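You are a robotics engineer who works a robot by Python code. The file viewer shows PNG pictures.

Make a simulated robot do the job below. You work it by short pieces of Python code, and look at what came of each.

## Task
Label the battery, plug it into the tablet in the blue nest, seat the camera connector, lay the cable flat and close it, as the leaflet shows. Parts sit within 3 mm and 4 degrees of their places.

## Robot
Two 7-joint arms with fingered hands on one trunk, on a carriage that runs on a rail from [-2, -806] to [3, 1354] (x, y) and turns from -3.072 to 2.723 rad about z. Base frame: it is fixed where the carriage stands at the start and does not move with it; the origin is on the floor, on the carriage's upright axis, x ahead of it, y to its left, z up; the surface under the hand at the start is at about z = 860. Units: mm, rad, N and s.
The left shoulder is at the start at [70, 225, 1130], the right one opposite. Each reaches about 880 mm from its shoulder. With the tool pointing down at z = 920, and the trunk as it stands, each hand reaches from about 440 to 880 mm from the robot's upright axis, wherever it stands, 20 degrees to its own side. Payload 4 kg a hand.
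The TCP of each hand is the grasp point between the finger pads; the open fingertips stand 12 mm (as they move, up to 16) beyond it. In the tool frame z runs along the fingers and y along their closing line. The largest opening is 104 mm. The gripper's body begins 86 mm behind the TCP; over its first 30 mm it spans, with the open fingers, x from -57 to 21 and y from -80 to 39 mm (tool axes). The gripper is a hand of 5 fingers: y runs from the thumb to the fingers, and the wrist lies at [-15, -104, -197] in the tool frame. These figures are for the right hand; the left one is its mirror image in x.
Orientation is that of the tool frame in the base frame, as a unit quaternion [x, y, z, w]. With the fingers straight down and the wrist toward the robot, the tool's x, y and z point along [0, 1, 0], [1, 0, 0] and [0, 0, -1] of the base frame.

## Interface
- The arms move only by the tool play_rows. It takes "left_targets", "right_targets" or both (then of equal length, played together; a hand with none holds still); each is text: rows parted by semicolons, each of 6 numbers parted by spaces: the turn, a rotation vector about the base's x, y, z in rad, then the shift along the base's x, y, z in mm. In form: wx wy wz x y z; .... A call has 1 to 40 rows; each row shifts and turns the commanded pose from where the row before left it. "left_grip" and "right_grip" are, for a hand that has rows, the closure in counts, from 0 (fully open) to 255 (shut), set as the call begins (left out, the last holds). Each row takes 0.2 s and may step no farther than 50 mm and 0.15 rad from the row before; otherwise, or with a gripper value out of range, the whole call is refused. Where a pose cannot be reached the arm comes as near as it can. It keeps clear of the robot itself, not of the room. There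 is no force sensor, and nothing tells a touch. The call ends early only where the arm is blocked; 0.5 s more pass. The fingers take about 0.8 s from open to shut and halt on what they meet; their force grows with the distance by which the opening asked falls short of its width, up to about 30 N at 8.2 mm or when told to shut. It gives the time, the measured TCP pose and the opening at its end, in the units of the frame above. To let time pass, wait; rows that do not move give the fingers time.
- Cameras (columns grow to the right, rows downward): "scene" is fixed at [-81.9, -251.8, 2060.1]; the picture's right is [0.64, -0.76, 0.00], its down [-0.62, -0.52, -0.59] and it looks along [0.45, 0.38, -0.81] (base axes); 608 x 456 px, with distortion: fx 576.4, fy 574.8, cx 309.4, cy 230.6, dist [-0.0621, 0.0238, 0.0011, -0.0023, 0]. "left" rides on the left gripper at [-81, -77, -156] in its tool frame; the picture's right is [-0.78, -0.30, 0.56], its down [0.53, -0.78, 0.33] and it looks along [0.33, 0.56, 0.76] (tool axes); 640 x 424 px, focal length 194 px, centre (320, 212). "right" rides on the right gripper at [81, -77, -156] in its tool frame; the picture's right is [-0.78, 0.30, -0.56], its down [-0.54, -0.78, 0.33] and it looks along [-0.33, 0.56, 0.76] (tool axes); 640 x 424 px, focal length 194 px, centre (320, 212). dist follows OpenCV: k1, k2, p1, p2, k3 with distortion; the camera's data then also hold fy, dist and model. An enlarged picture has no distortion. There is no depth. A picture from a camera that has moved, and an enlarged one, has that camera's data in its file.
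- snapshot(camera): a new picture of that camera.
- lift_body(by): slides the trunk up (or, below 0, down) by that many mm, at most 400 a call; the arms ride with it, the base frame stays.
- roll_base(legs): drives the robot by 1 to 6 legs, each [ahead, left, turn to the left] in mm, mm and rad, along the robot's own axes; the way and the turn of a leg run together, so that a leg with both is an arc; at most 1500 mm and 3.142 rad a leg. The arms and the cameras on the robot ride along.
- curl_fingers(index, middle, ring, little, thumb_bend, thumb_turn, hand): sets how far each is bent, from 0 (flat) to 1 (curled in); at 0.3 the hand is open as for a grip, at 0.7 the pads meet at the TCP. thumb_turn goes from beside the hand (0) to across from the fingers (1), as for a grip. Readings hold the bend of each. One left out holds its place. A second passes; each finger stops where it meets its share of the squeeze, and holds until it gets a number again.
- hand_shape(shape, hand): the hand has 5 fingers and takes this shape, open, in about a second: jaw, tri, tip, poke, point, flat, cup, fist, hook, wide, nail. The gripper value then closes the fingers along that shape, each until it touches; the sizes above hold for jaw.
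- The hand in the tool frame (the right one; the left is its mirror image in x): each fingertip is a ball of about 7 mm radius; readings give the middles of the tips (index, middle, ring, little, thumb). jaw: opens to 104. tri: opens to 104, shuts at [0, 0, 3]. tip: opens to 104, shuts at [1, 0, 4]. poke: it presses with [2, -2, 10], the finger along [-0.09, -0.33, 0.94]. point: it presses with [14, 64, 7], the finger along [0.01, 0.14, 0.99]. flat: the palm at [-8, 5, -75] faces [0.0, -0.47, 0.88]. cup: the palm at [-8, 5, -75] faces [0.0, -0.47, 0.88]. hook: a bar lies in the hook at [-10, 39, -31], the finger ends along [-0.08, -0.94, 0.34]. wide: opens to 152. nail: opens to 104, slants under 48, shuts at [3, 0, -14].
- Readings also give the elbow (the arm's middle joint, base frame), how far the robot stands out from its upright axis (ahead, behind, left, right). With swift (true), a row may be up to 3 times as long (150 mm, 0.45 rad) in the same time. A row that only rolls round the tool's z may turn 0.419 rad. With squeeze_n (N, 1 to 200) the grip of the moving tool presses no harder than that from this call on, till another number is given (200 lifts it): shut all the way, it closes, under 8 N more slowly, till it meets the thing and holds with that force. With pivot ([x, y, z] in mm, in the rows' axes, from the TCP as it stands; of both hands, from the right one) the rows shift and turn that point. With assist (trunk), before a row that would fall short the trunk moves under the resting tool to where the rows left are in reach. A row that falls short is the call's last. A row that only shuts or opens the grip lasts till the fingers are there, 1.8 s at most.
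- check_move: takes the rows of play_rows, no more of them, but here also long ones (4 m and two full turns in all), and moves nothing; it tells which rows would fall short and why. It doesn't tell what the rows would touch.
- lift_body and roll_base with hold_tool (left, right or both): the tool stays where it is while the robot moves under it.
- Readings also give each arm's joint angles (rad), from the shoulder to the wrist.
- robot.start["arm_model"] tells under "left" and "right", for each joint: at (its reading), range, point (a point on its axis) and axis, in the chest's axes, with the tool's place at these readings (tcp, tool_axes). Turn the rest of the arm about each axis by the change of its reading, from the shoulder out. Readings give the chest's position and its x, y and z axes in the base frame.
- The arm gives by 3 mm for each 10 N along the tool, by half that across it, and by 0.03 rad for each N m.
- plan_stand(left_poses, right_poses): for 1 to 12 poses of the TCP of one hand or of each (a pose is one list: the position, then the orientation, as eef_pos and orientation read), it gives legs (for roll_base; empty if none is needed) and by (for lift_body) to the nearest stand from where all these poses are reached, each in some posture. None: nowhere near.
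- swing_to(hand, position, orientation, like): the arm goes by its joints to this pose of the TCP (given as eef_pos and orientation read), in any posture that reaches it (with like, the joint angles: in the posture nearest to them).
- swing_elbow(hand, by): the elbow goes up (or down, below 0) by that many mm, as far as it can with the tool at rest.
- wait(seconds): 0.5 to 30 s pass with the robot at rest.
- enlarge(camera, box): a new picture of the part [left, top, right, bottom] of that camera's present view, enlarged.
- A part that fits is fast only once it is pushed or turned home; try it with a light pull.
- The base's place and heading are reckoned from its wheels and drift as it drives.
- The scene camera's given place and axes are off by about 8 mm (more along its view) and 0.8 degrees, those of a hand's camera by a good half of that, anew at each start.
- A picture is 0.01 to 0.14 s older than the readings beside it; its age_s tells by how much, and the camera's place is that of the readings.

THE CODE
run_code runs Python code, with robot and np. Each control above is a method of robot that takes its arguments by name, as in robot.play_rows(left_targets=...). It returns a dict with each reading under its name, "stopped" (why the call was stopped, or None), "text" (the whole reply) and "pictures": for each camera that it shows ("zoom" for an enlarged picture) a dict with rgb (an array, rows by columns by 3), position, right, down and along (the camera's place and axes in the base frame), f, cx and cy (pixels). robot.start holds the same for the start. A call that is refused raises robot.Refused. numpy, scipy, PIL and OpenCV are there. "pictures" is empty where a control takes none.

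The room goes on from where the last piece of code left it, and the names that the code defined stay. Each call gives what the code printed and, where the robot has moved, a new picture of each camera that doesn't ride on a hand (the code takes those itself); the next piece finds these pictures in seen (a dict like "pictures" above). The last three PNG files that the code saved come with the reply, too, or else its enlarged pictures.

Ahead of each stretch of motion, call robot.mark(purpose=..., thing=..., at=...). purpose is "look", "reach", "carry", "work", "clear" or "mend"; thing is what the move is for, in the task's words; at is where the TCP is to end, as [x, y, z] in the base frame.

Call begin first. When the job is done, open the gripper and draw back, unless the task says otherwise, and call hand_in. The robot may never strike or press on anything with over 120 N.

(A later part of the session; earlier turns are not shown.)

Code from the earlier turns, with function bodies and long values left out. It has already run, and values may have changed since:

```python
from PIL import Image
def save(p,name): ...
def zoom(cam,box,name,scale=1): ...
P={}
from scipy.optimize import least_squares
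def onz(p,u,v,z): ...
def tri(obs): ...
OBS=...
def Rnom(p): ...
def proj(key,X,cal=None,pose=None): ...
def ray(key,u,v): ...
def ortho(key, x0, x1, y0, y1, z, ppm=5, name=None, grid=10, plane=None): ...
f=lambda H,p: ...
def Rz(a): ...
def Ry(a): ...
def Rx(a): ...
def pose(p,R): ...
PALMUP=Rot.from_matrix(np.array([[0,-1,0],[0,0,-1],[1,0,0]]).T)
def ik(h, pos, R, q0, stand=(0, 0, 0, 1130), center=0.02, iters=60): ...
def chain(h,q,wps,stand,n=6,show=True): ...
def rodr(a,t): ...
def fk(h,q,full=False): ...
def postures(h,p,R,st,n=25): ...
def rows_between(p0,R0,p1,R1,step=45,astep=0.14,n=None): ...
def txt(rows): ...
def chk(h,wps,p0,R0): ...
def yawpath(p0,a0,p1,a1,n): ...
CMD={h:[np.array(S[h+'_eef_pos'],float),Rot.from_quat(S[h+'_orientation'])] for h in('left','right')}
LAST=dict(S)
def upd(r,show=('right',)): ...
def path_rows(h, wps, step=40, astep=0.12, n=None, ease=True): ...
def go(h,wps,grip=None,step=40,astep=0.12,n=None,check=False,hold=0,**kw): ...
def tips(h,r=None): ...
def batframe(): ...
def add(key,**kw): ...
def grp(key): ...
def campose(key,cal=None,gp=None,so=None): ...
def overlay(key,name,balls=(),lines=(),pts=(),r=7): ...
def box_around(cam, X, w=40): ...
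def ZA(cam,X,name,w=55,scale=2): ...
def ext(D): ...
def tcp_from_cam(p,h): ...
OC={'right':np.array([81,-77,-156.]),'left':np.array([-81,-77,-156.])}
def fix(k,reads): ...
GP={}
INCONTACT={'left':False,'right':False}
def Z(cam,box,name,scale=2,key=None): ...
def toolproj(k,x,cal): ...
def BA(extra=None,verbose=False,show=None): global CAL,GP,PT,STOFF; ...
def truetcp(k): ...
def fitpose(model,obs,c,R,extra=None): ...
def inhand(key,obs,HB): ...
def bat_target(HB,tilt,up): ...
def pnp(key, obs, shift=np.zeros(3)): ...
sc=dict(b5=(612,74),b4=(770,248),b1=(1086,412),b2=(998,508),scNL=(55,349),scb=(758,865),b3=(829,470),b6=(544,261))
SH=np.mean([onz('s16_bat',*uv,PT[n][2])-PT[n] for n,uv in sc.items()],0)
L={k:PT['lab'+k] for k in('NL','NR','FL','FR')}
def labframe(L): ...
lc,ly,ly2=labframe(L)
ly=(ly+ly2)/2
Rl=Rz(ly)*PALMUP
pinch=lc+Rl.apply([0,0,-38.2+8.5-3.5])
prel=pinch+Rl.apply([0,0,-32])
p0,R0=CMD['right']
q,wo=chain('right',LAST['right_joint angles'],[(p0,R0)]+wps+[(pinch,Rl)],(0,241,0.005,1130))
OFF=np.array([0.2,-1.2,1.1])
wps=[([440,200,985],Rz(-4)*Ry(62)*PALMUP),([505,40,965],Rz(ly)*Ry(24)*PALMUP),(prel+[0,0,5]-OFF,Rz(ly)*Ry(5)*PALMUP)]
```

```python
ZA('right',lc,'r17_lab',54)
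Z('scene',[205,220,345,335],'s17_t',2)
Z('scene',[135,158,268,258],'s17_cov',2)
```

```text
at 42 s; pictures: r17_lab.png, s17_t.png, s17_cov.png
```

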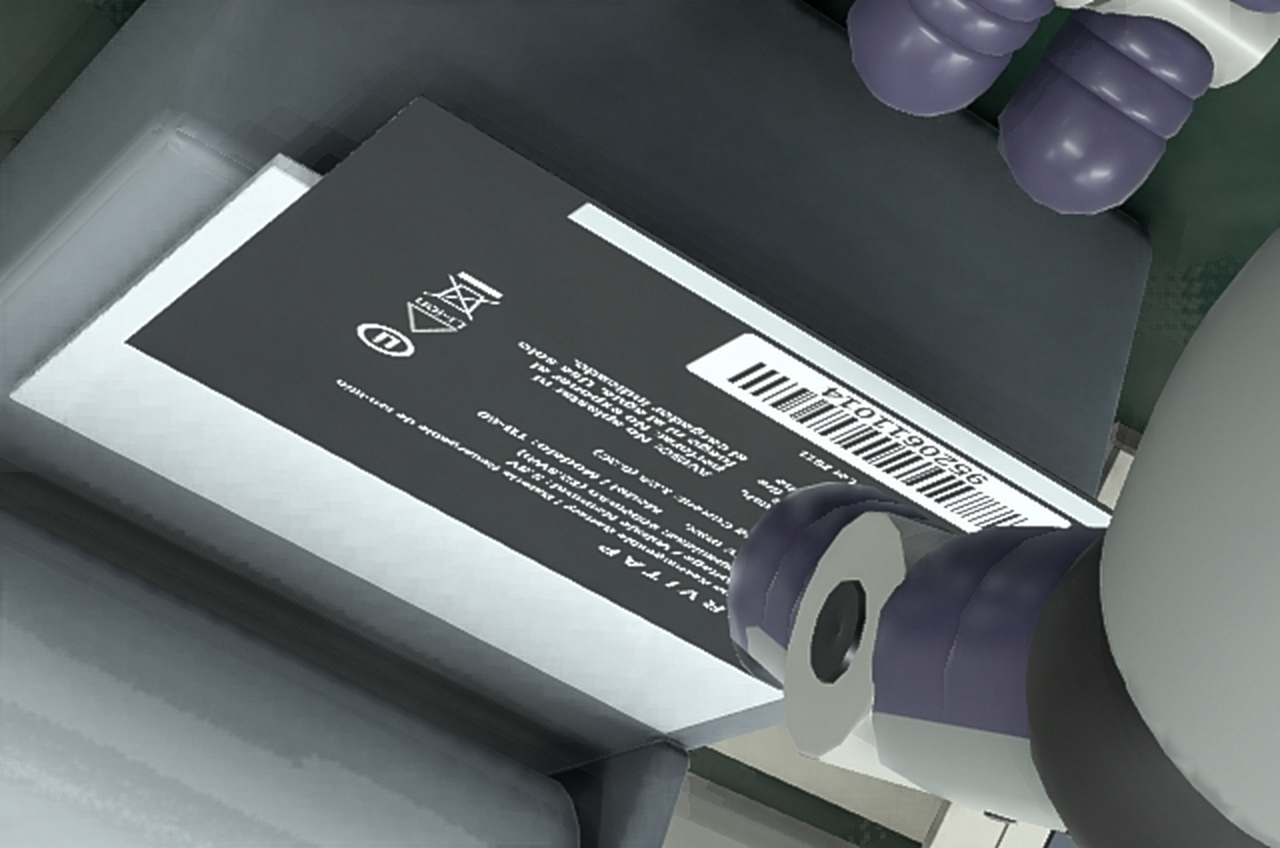

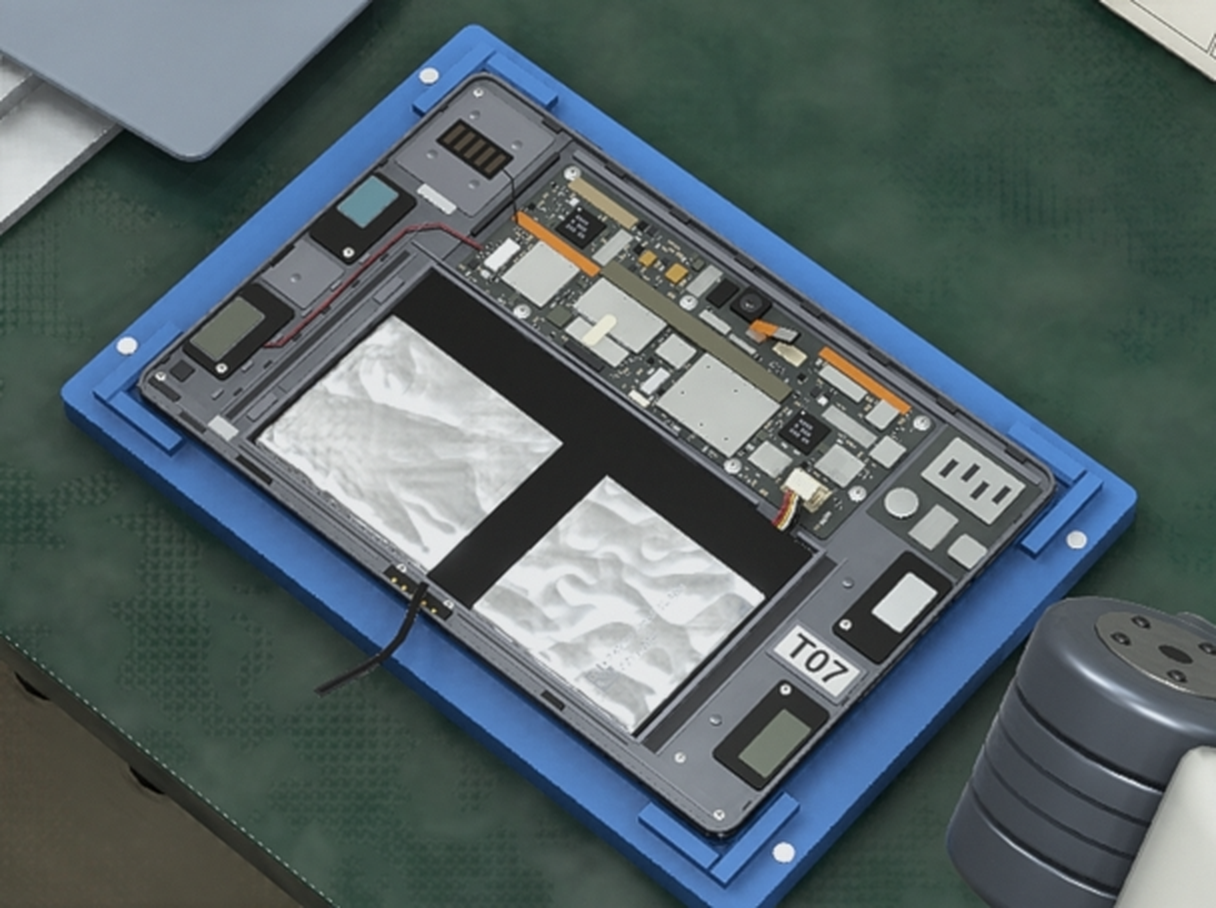

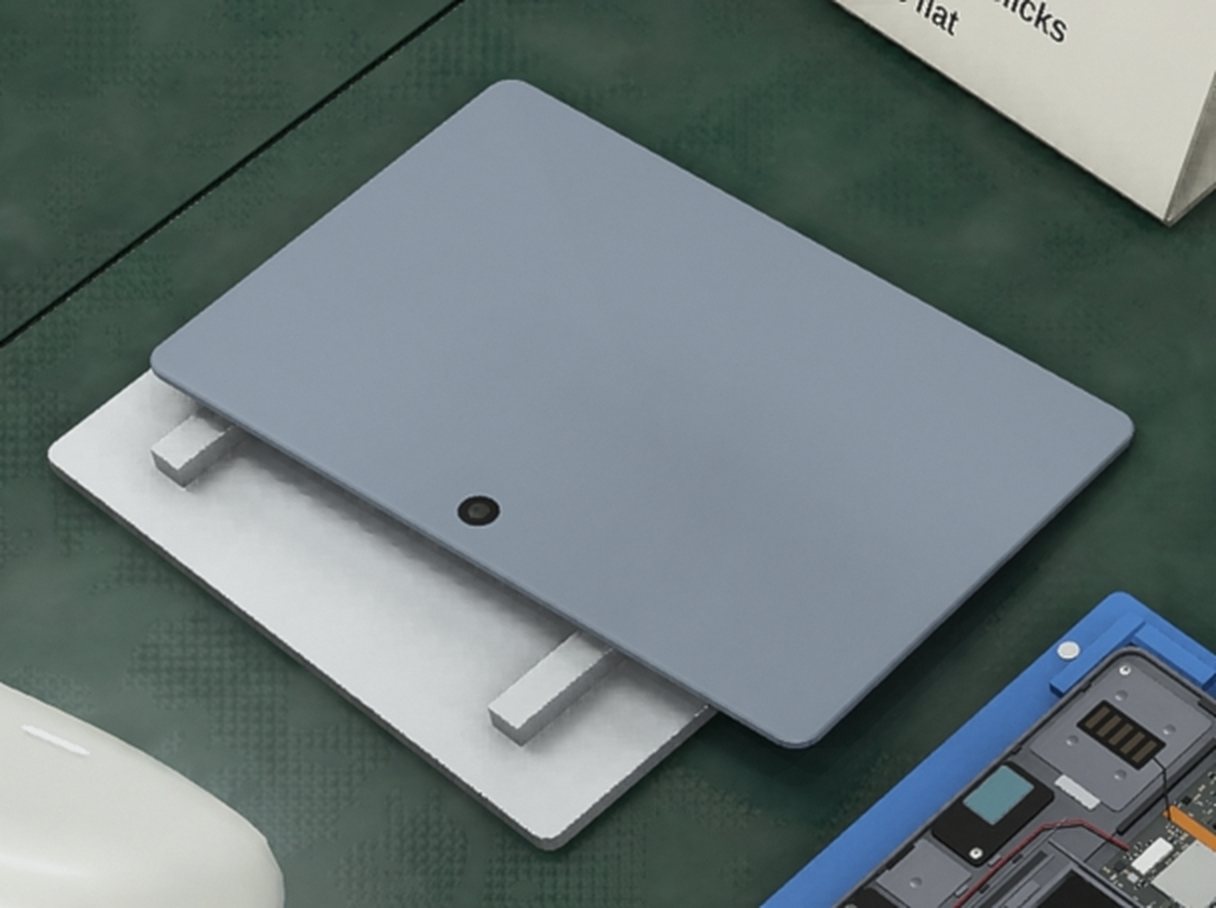

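```python
add('r17_lab',labNR=(420,97),labFR=(124,342),stripR=(589,203),Li=(386,340))
add('s17',labFL=(579,228),labFR=(862,475),labNR=(635,670),labNL=(350,413),stripR=(579,615),stripL=(367,423),Li=(708,503))
add('r_lab',Li=(504,541));add('r1_lab',Li=(705,680))
add('r17',trL=(1063,267))
add('s17_t',nFL=(429,75),nNL=(126,345),nFR=(1076,540),nNR=(783,853))
OBS['stripR']=[o for o in OBS['stripR'] if o[0]!='r13_bat'];OBS['labNR']=[o for o in OBS['labNR'] if o[0]!='r13_bat']
BA(show=['lab','strip','Li','nF','nN'])
t,Rt=truetcp('r17_lab');print(t,t-CMD['right'][0],np.degrees((Rt*CMD['right'][1].inv()).as_rotvec()))
L={k:PT['lab'+k] for k in('NL','NR','FL','FR')};print(labframe(L))
```

```text
cost 90.2 654 stands {0: array([ 0.73,  0.42, -0.  ])}
scene [-0.02  1.37 -0.33] [-0.87  2.62  7.1 ]
left [ 0.08 -0.04  0.33] [ 1.31  1.42 -4.23]
right [ 0.15 -0.04 -0.02] [-0.25  4.02 -1.57]
nFR [508.39 124.97 872.1 ] sd [0.58 0.54 0.87] px [0.5, 0.2, 1.2, 0.4, 0.3, 0.4]
nNR [372.46 125.35 872.08] sd [0.56 0.61 0.85] px [1.2, 0.6, 1.1, 1.0, 0.3, 0.5, 0.8]
nFL [509.28 391.02 872.06] sd [0.79 0.78 0.88] px [0.4, 0.2, 0.7, 0.5, 0.3]
nNL [373.18 391.29 872.03] sd [0.76 0.81 0.88] px [0.5, 0.2, 0.4, 1.0, 1.0, 0.6]
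labFL [666.2    3.33 919.94] sd [0.9  0.76 0.87] px [0.4, 1.7, 0.8, 0.6, 0.6]
labNR [576.26 -70.63 918.72] sd [0.83 0.77 0.73] px [1.4, 1.9, 0.3, 0.7, 2.9, 0.8, 0.3, 0.8, 0.1, 0.4]
stripR [579.73 -53.08 918.75] sd [0.81 0.74 0.74] px [0.7, 1.1, 0.3, 0.4, 0.9, 0.8, 1.8]
stripL [590.44  11.59 918.67] sd [0.77 0.68 0.86] px [0.6, 0.8, 0.9, 0.3]
labFR [652.27 -83.18 919.37] sd [0.98 0.84 0.79] px [0.5, 0.7, 0.4, 0.9, 0.6, 0.3]
labNL [589.8   16.01 919.23] sd [0.77 0.68 0.85] px [1.6, 3.0, 0.3]
bayNR [370.3  179.42 878.31] sd [0.55 0.58 0.86] px [0.8, 5.0]
Li [623.03 -60.14 919.27] sd [0.92 0.79 0.79] px [0.2, 0.4, 0.4, 0.4]
[557.46 -25.18 924.79] [ 0.15 -2.55  2.06] [-0.03 -0.04  0.01]
(array([621.13, -33.62, 919.31]), np.float64(-9.397308733927144), np.float64(-9.011885490168684))
at 42 s; pictures: none, as the robot has not moved
```

```python
lc,ly,ly2=labframe(L);ly=(ly+ly2)/2;Rl=Rz(ly)*PALMUP
pinch=lc+Rl.apply([0,0,-38.6+8.5-3.5]);pinch[2]=918.2;OFF=np.array([0.15,-2.4,1.9]);print(pinch)
r=go('right',[(pinch-OFF,Rl)],step=10,astep=0.03)
r=go('right',[(pinch-OFF,Rl)],grip=255,n=1,squeeze_n=12)
INCONTACT['right']=True
ZA('right',lc+[-15,0,0],'r18_lab',65)
Z('scene',[380,250,460,320],'s18',2)
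```

```text
[587.96 -28.24 918.2 ]
right t 42.9 pos [587.3 -26.7 917.4] err [-0.51 -0.86  1.1 ] rerr deg [ 0.07  0.17 -0.15] gap 31.8 
  q [ 1.76  0.95 -2.16  2.18 -2.74  1.19  1.82] bend [0.57, 0.57, 0.95, 0.96, 0.58, 1.0] 
  tips [[8.7, 22.7, 4.2], [-9.0, 24.4, 4.4], [-25.3, -7.4, -55.2], [-37.5, -8.1, -62.4], [0.5, -23.8, 3.0]]
right t 44.7 pos [587.7 -26.9 917.5] err [-0.11 -1.06  1.2 ] rerr deg [ 0.02  0.23 -0.08] gap 0.0 
  q [ 1.76  0.95 -2.16  2.18 -2.74  1.19  1.82] bend [0.71, 0.71, 0.96, 0.98, 0.71, 1.0] 
  tips [[7.3, 5.0, 3.8], [-9.4, 4.5, 4.5], [-25.4, -6.9, -57.0], [-36.2, -7.7, -63.7], [0.2, -6.3, 2.2]]
at 45 s; pictures: scene, r18_lab.png, s18.png
```

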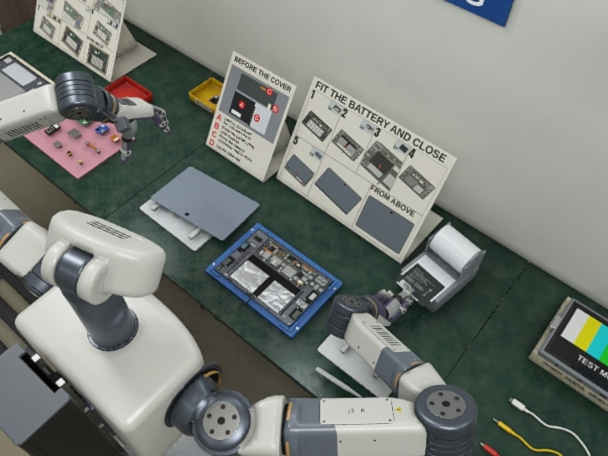

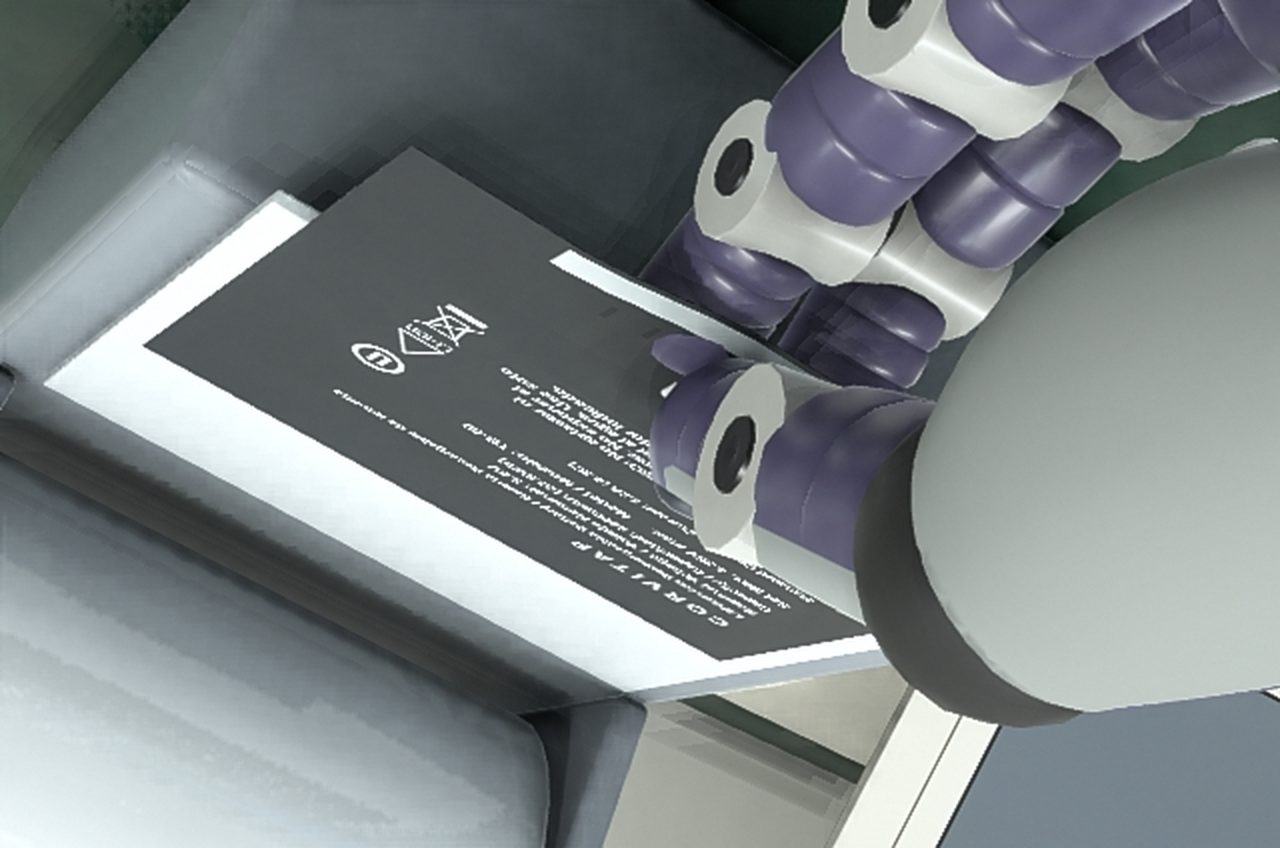

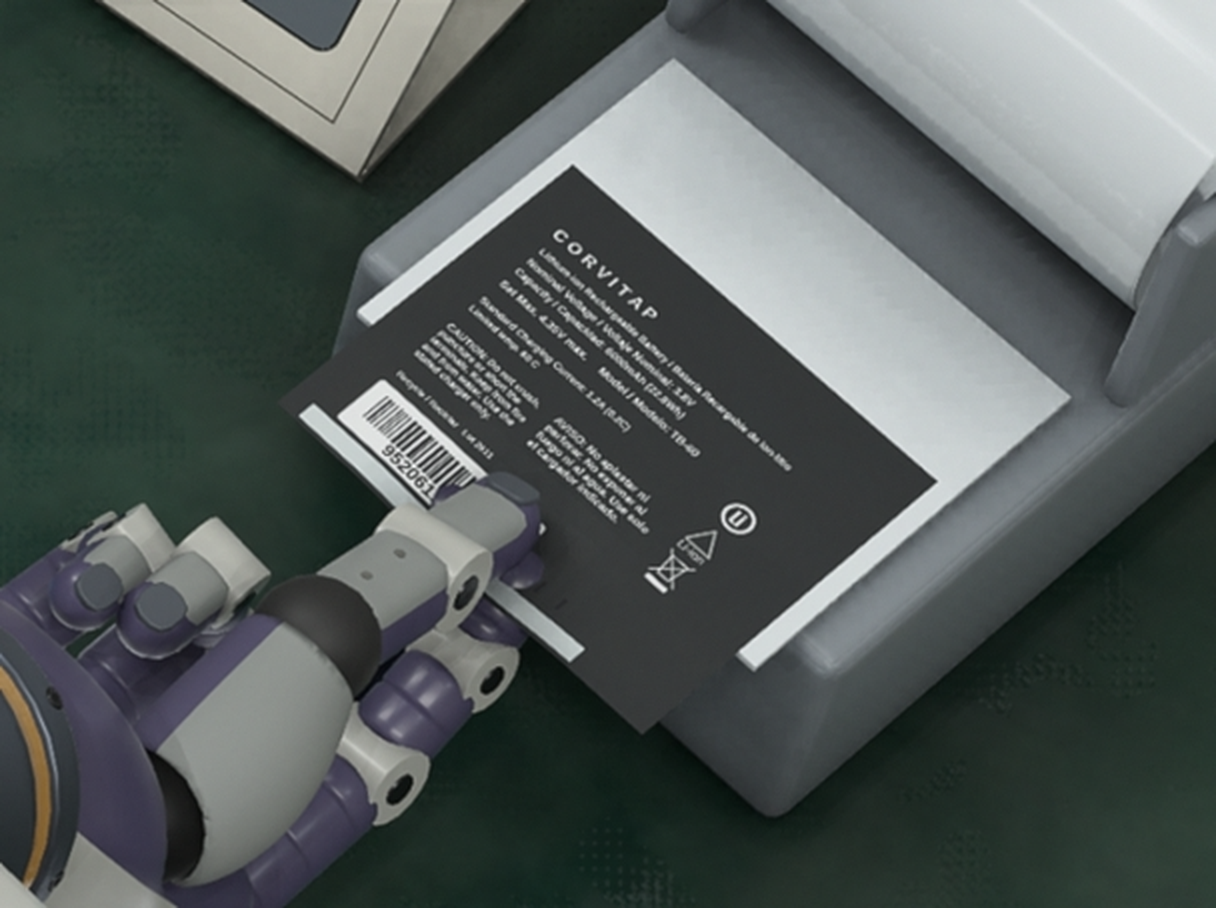

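```python
robot.mark(purpose='carry',thing='label',at=[380,292,900])
p=CMD['right'][0]+Rl.apply([0,0,-16])+[0,0,9]
r=go('right',[(p,Rl)],n=6)
INCONTACT['right']=False
Z('right',[235,190,365,276],'r19_lab',2)
Z('scene',[380,250,460,320],'s19',2)
```

```text
right t 46.4 pos [577.  -24.8 925.9] err [ 4.98 -1.52  0.6 ] rerr deg [ 0.03  0.34 -0.2 ] gap 0.0 
  q [ 1.77  0.96 -2.15  2.23 -2.73  1.23  1.82] bend [0.7, 0.7, 1.0, 1.0, 0.74, 1.0] 
  tips [[9.2, 4.9, 3.8], [-7.0, 5.1, 5.0], [-25.0, -5.1, -64.8], [-37.1, -5.2, -70.0], [0.1, 0.2, 0.2]]
at 46 s; pictures: scene, r19_lab.png, s19.png
```

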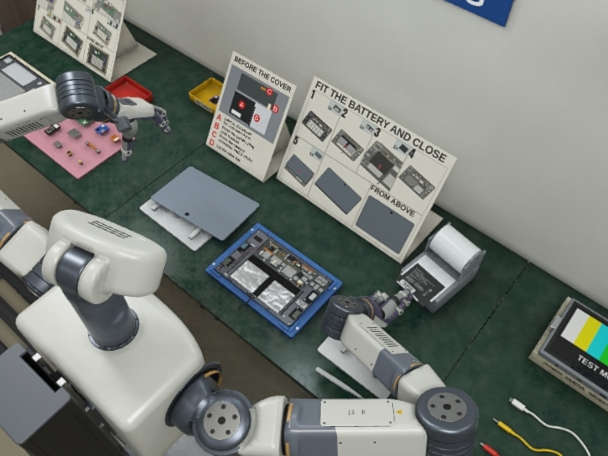

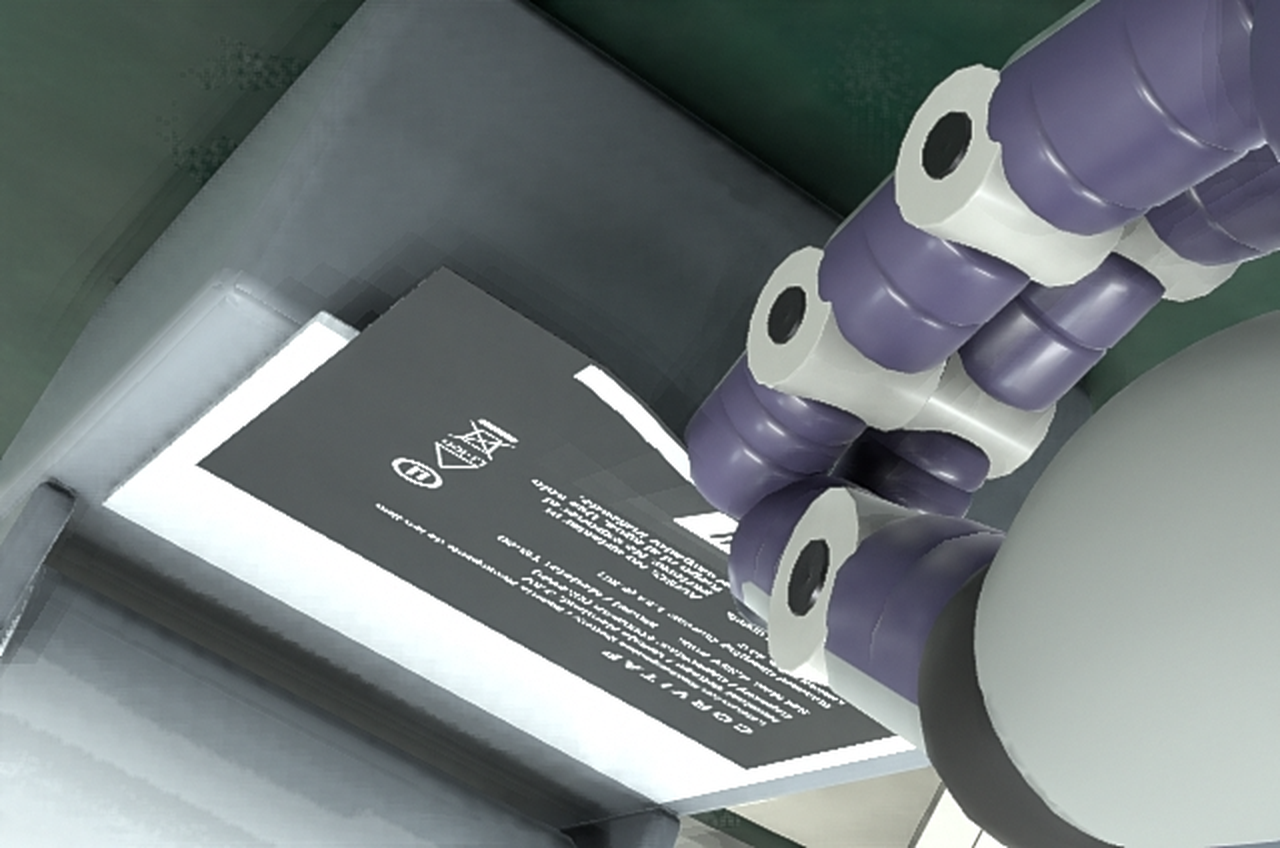

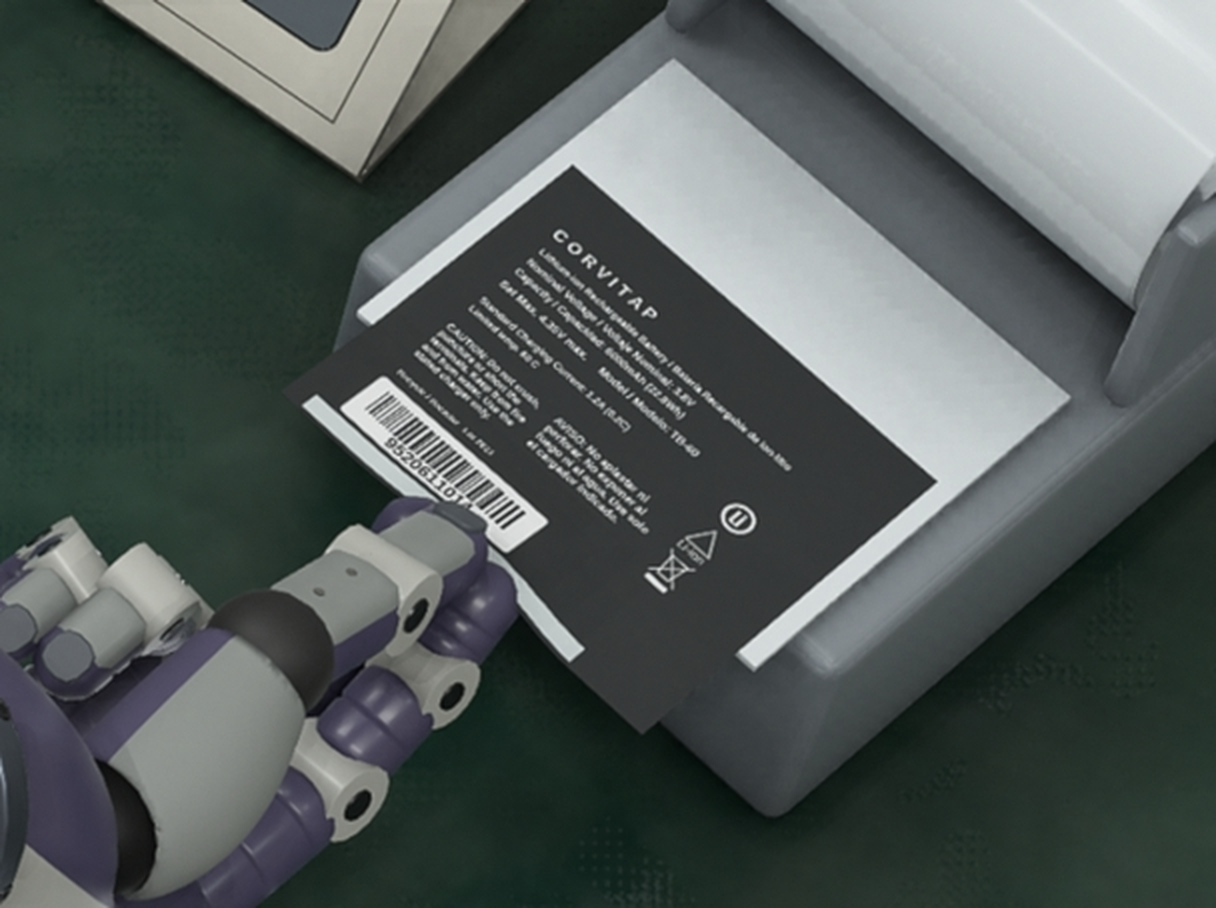

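```python
p=P['r19_lab'];print('cam tcp',p['pos0']-p['Rt']@OC['right'],'cmd',CMD['right'][0])
T=tips('right');print(T)
ZA('scene',T[4],'s19z',14);ZA('right',T[4]+[3,-4,-4],'r19z',28)
p=robot.snapshot(camera='left')['pictures']['left'];Image.fromarray(p['rgb']).resize((1280,848),Image.LANCZOS).save('a.png')
```

```text
cam tcp [576.78 -25.67 926.05] cmd [572.02 -23.28 925.3 ]
[[579.22 -34.49 920.98]
 [583.05 -18.71 920.77]
 [517.19  10.45 931.37]
 [514.03  23.24 931.5 ]
 [577.18 -24.93 925.7 ]]
at 46 s; pictures: s19z.png, r19z.png, a.png
```

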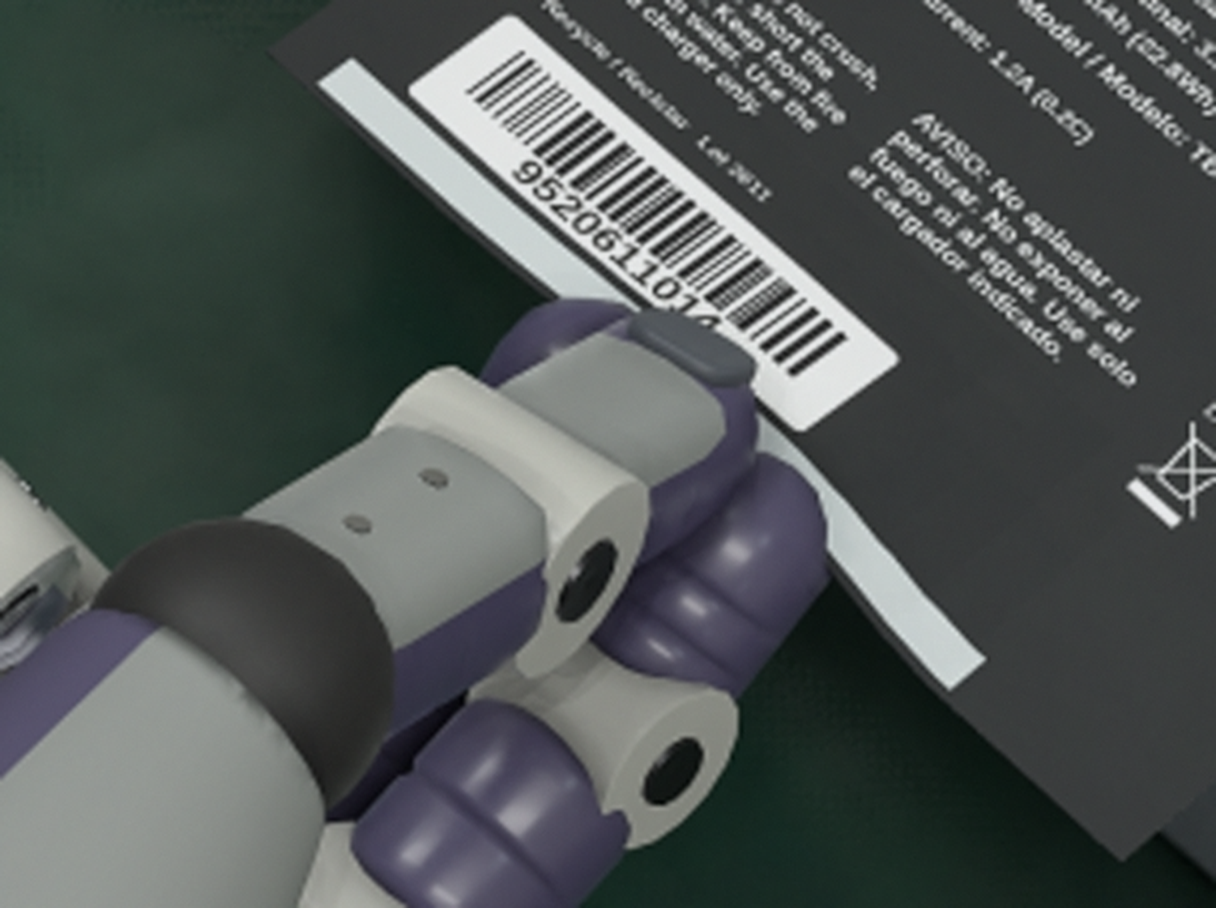

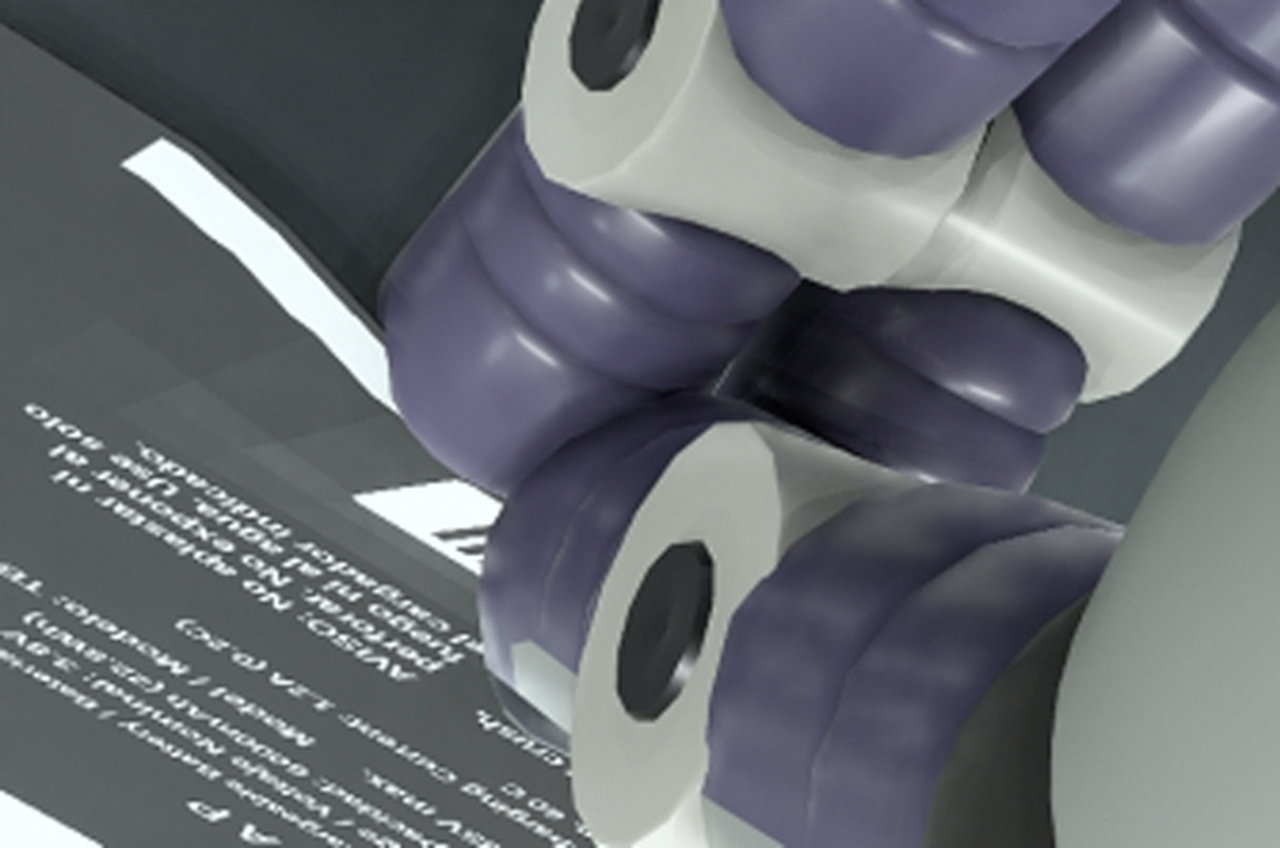

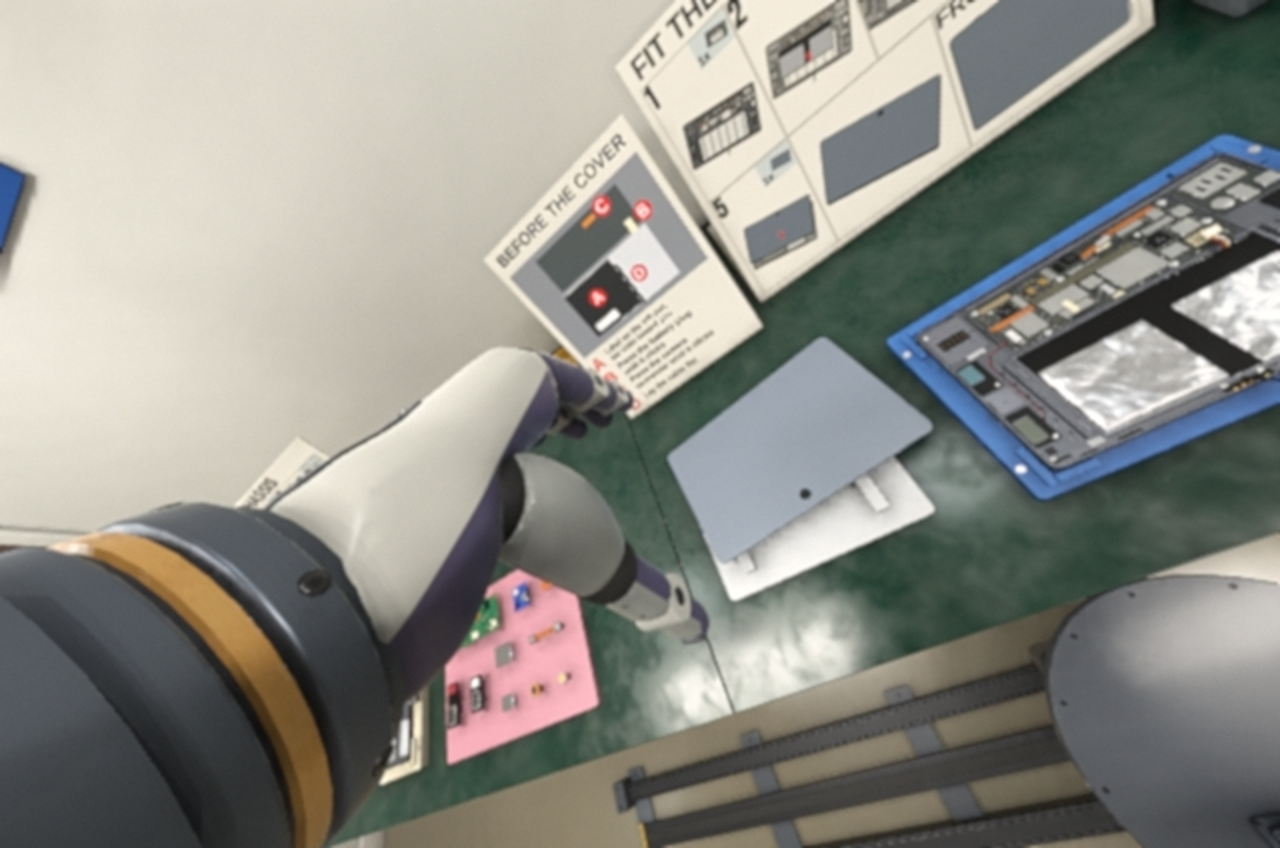

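```python
a=np.asarray(P['s18']['rgb']).astype(float);b=np.asarray(P['s19']['rgb']).astype(float)
im=np.stack([a.mean(2),b.mean(2),b.mean(2)],-1);im=np.clip(im*1.5,0,255).astype(np.uint8)
Image.fromarray(im[60:400,110:500]).resize((1170,1020),Image.LANCZOS).save('a.png')
Z('scene',[396,268,432,304],'s19b',2)
Z('left',[335,160,475,310],'l19_cov',2)
```

```text
at 46 s; pictures: a.png, s19b.png, l19_cov.png
```

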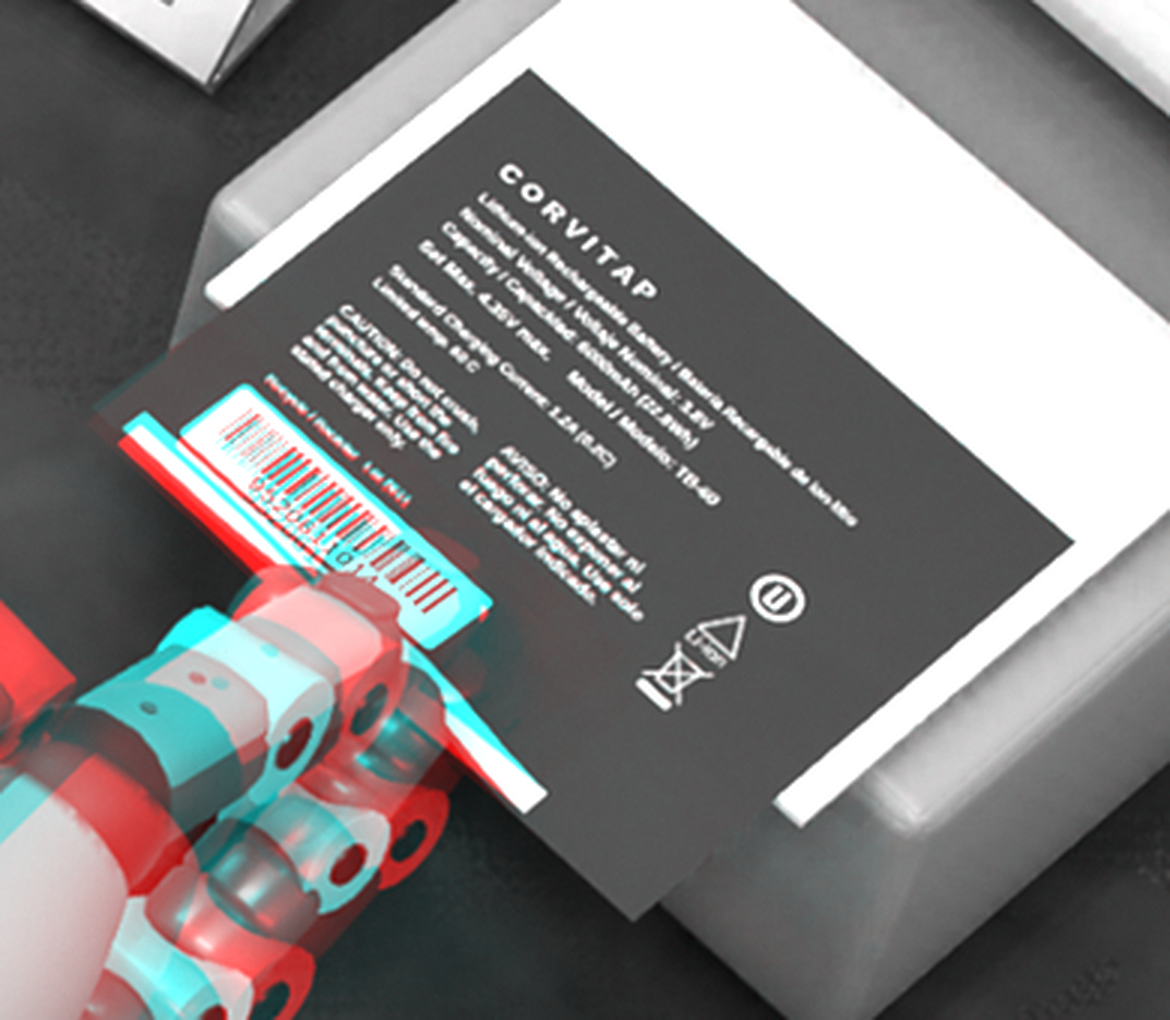

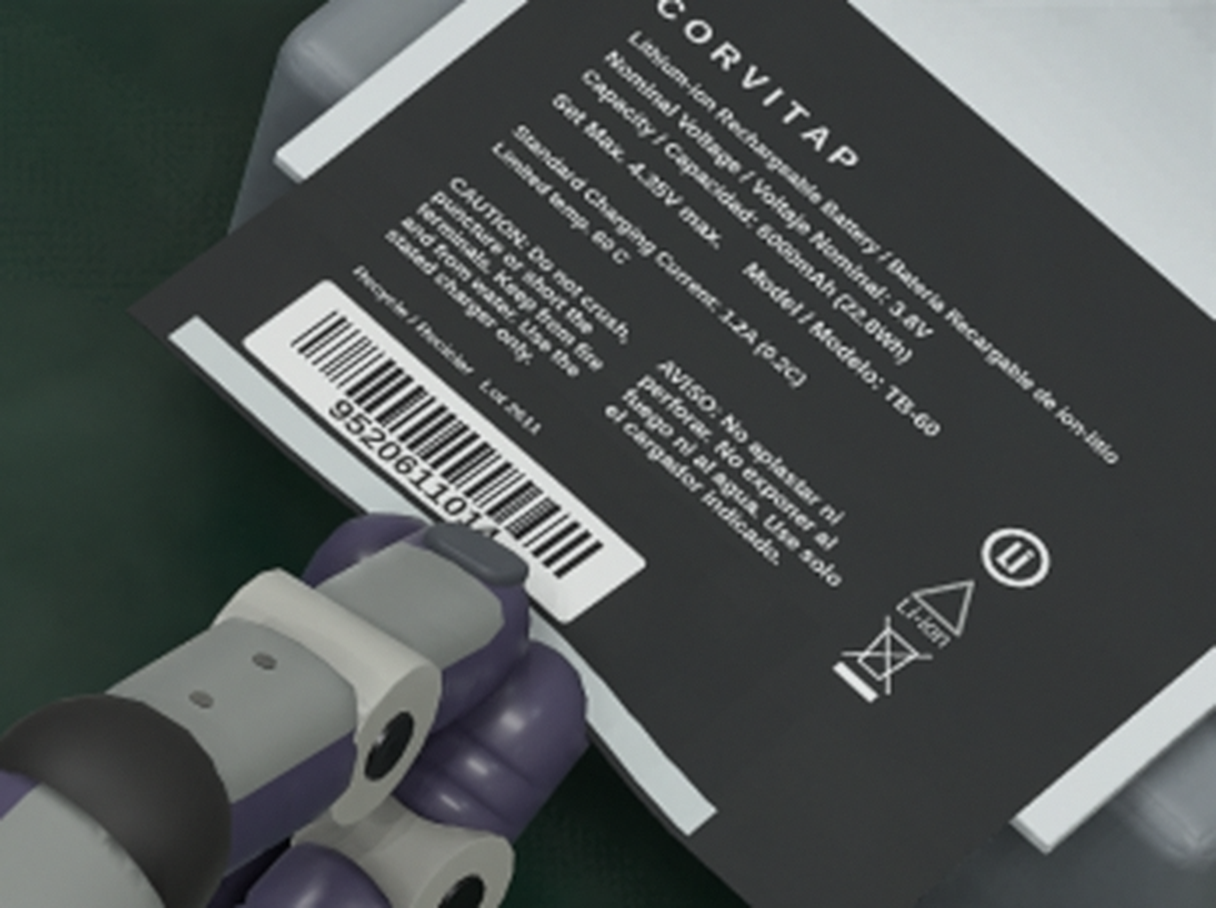

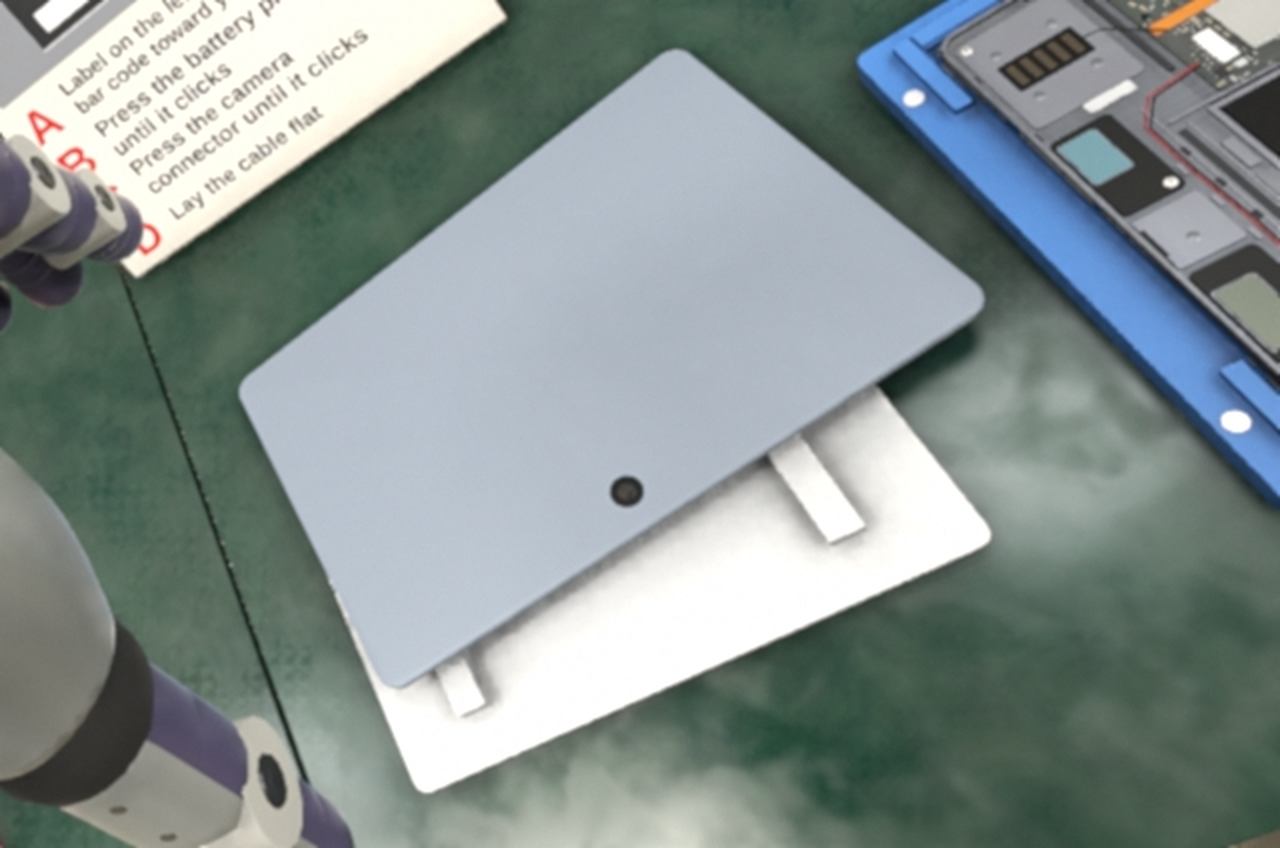

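```python
robot.mark(purpose='mend',thing='label',at=[float(v) for v in pinch])
p=CMD['right'][0]+Rl.apply([0,0,5])+[0,0,-3]
r=go('right',[(p,Rl)],n=2)
r=go('right',[(p,Rl)],grip=175,n=1)
Z('right',[235,190,365,276],'r20_lab',2)
Z('scene',[380,250,460,320],'s20',2)
```

```text
right t 47.4 pos [574.  -25.  923.5] err [-2.96 -0.92  1.2 ] rerr deg [ 0.08  0.28 -0.03] gap 0.0 
  q [ 1.76  0.96 -2.15  2.23 -2.74  1.23  1.82] bend [0.71, 0.71, 1.0, 1.0, 0.73, 1.0] 
  tips [[8.2, 3.3, 2.3], [-9.0, 3.6, 3.7], [-25.4, -5.5, -64.7], [-36.5, -6.3, -69.5], [-0.4, 0.2, 1.2]]
right t 48.7 pos [577.4 -26.1 922.6] err [ 0.44 -2.02  0.3 ] rerr deg [ 0.02  0.23 -0.08] gap 31.5 
  q [ 1.76  0.96 -2.15  2.22 -2.74  1.22  1.82] bend [0.57, 0.57, 0.95, 0.96, 0.59, 1.0] 
  tips [[9.0, 22.5, 3.7], [-9.3, 24.3, 3.8], [-25.2, -7.0, -56.1], [-36.7, -7.6, -61.6], [-0.2, -24.9, 4.4]]
at 49 s; pictures: scene, r20_lab.png, s20.png
```

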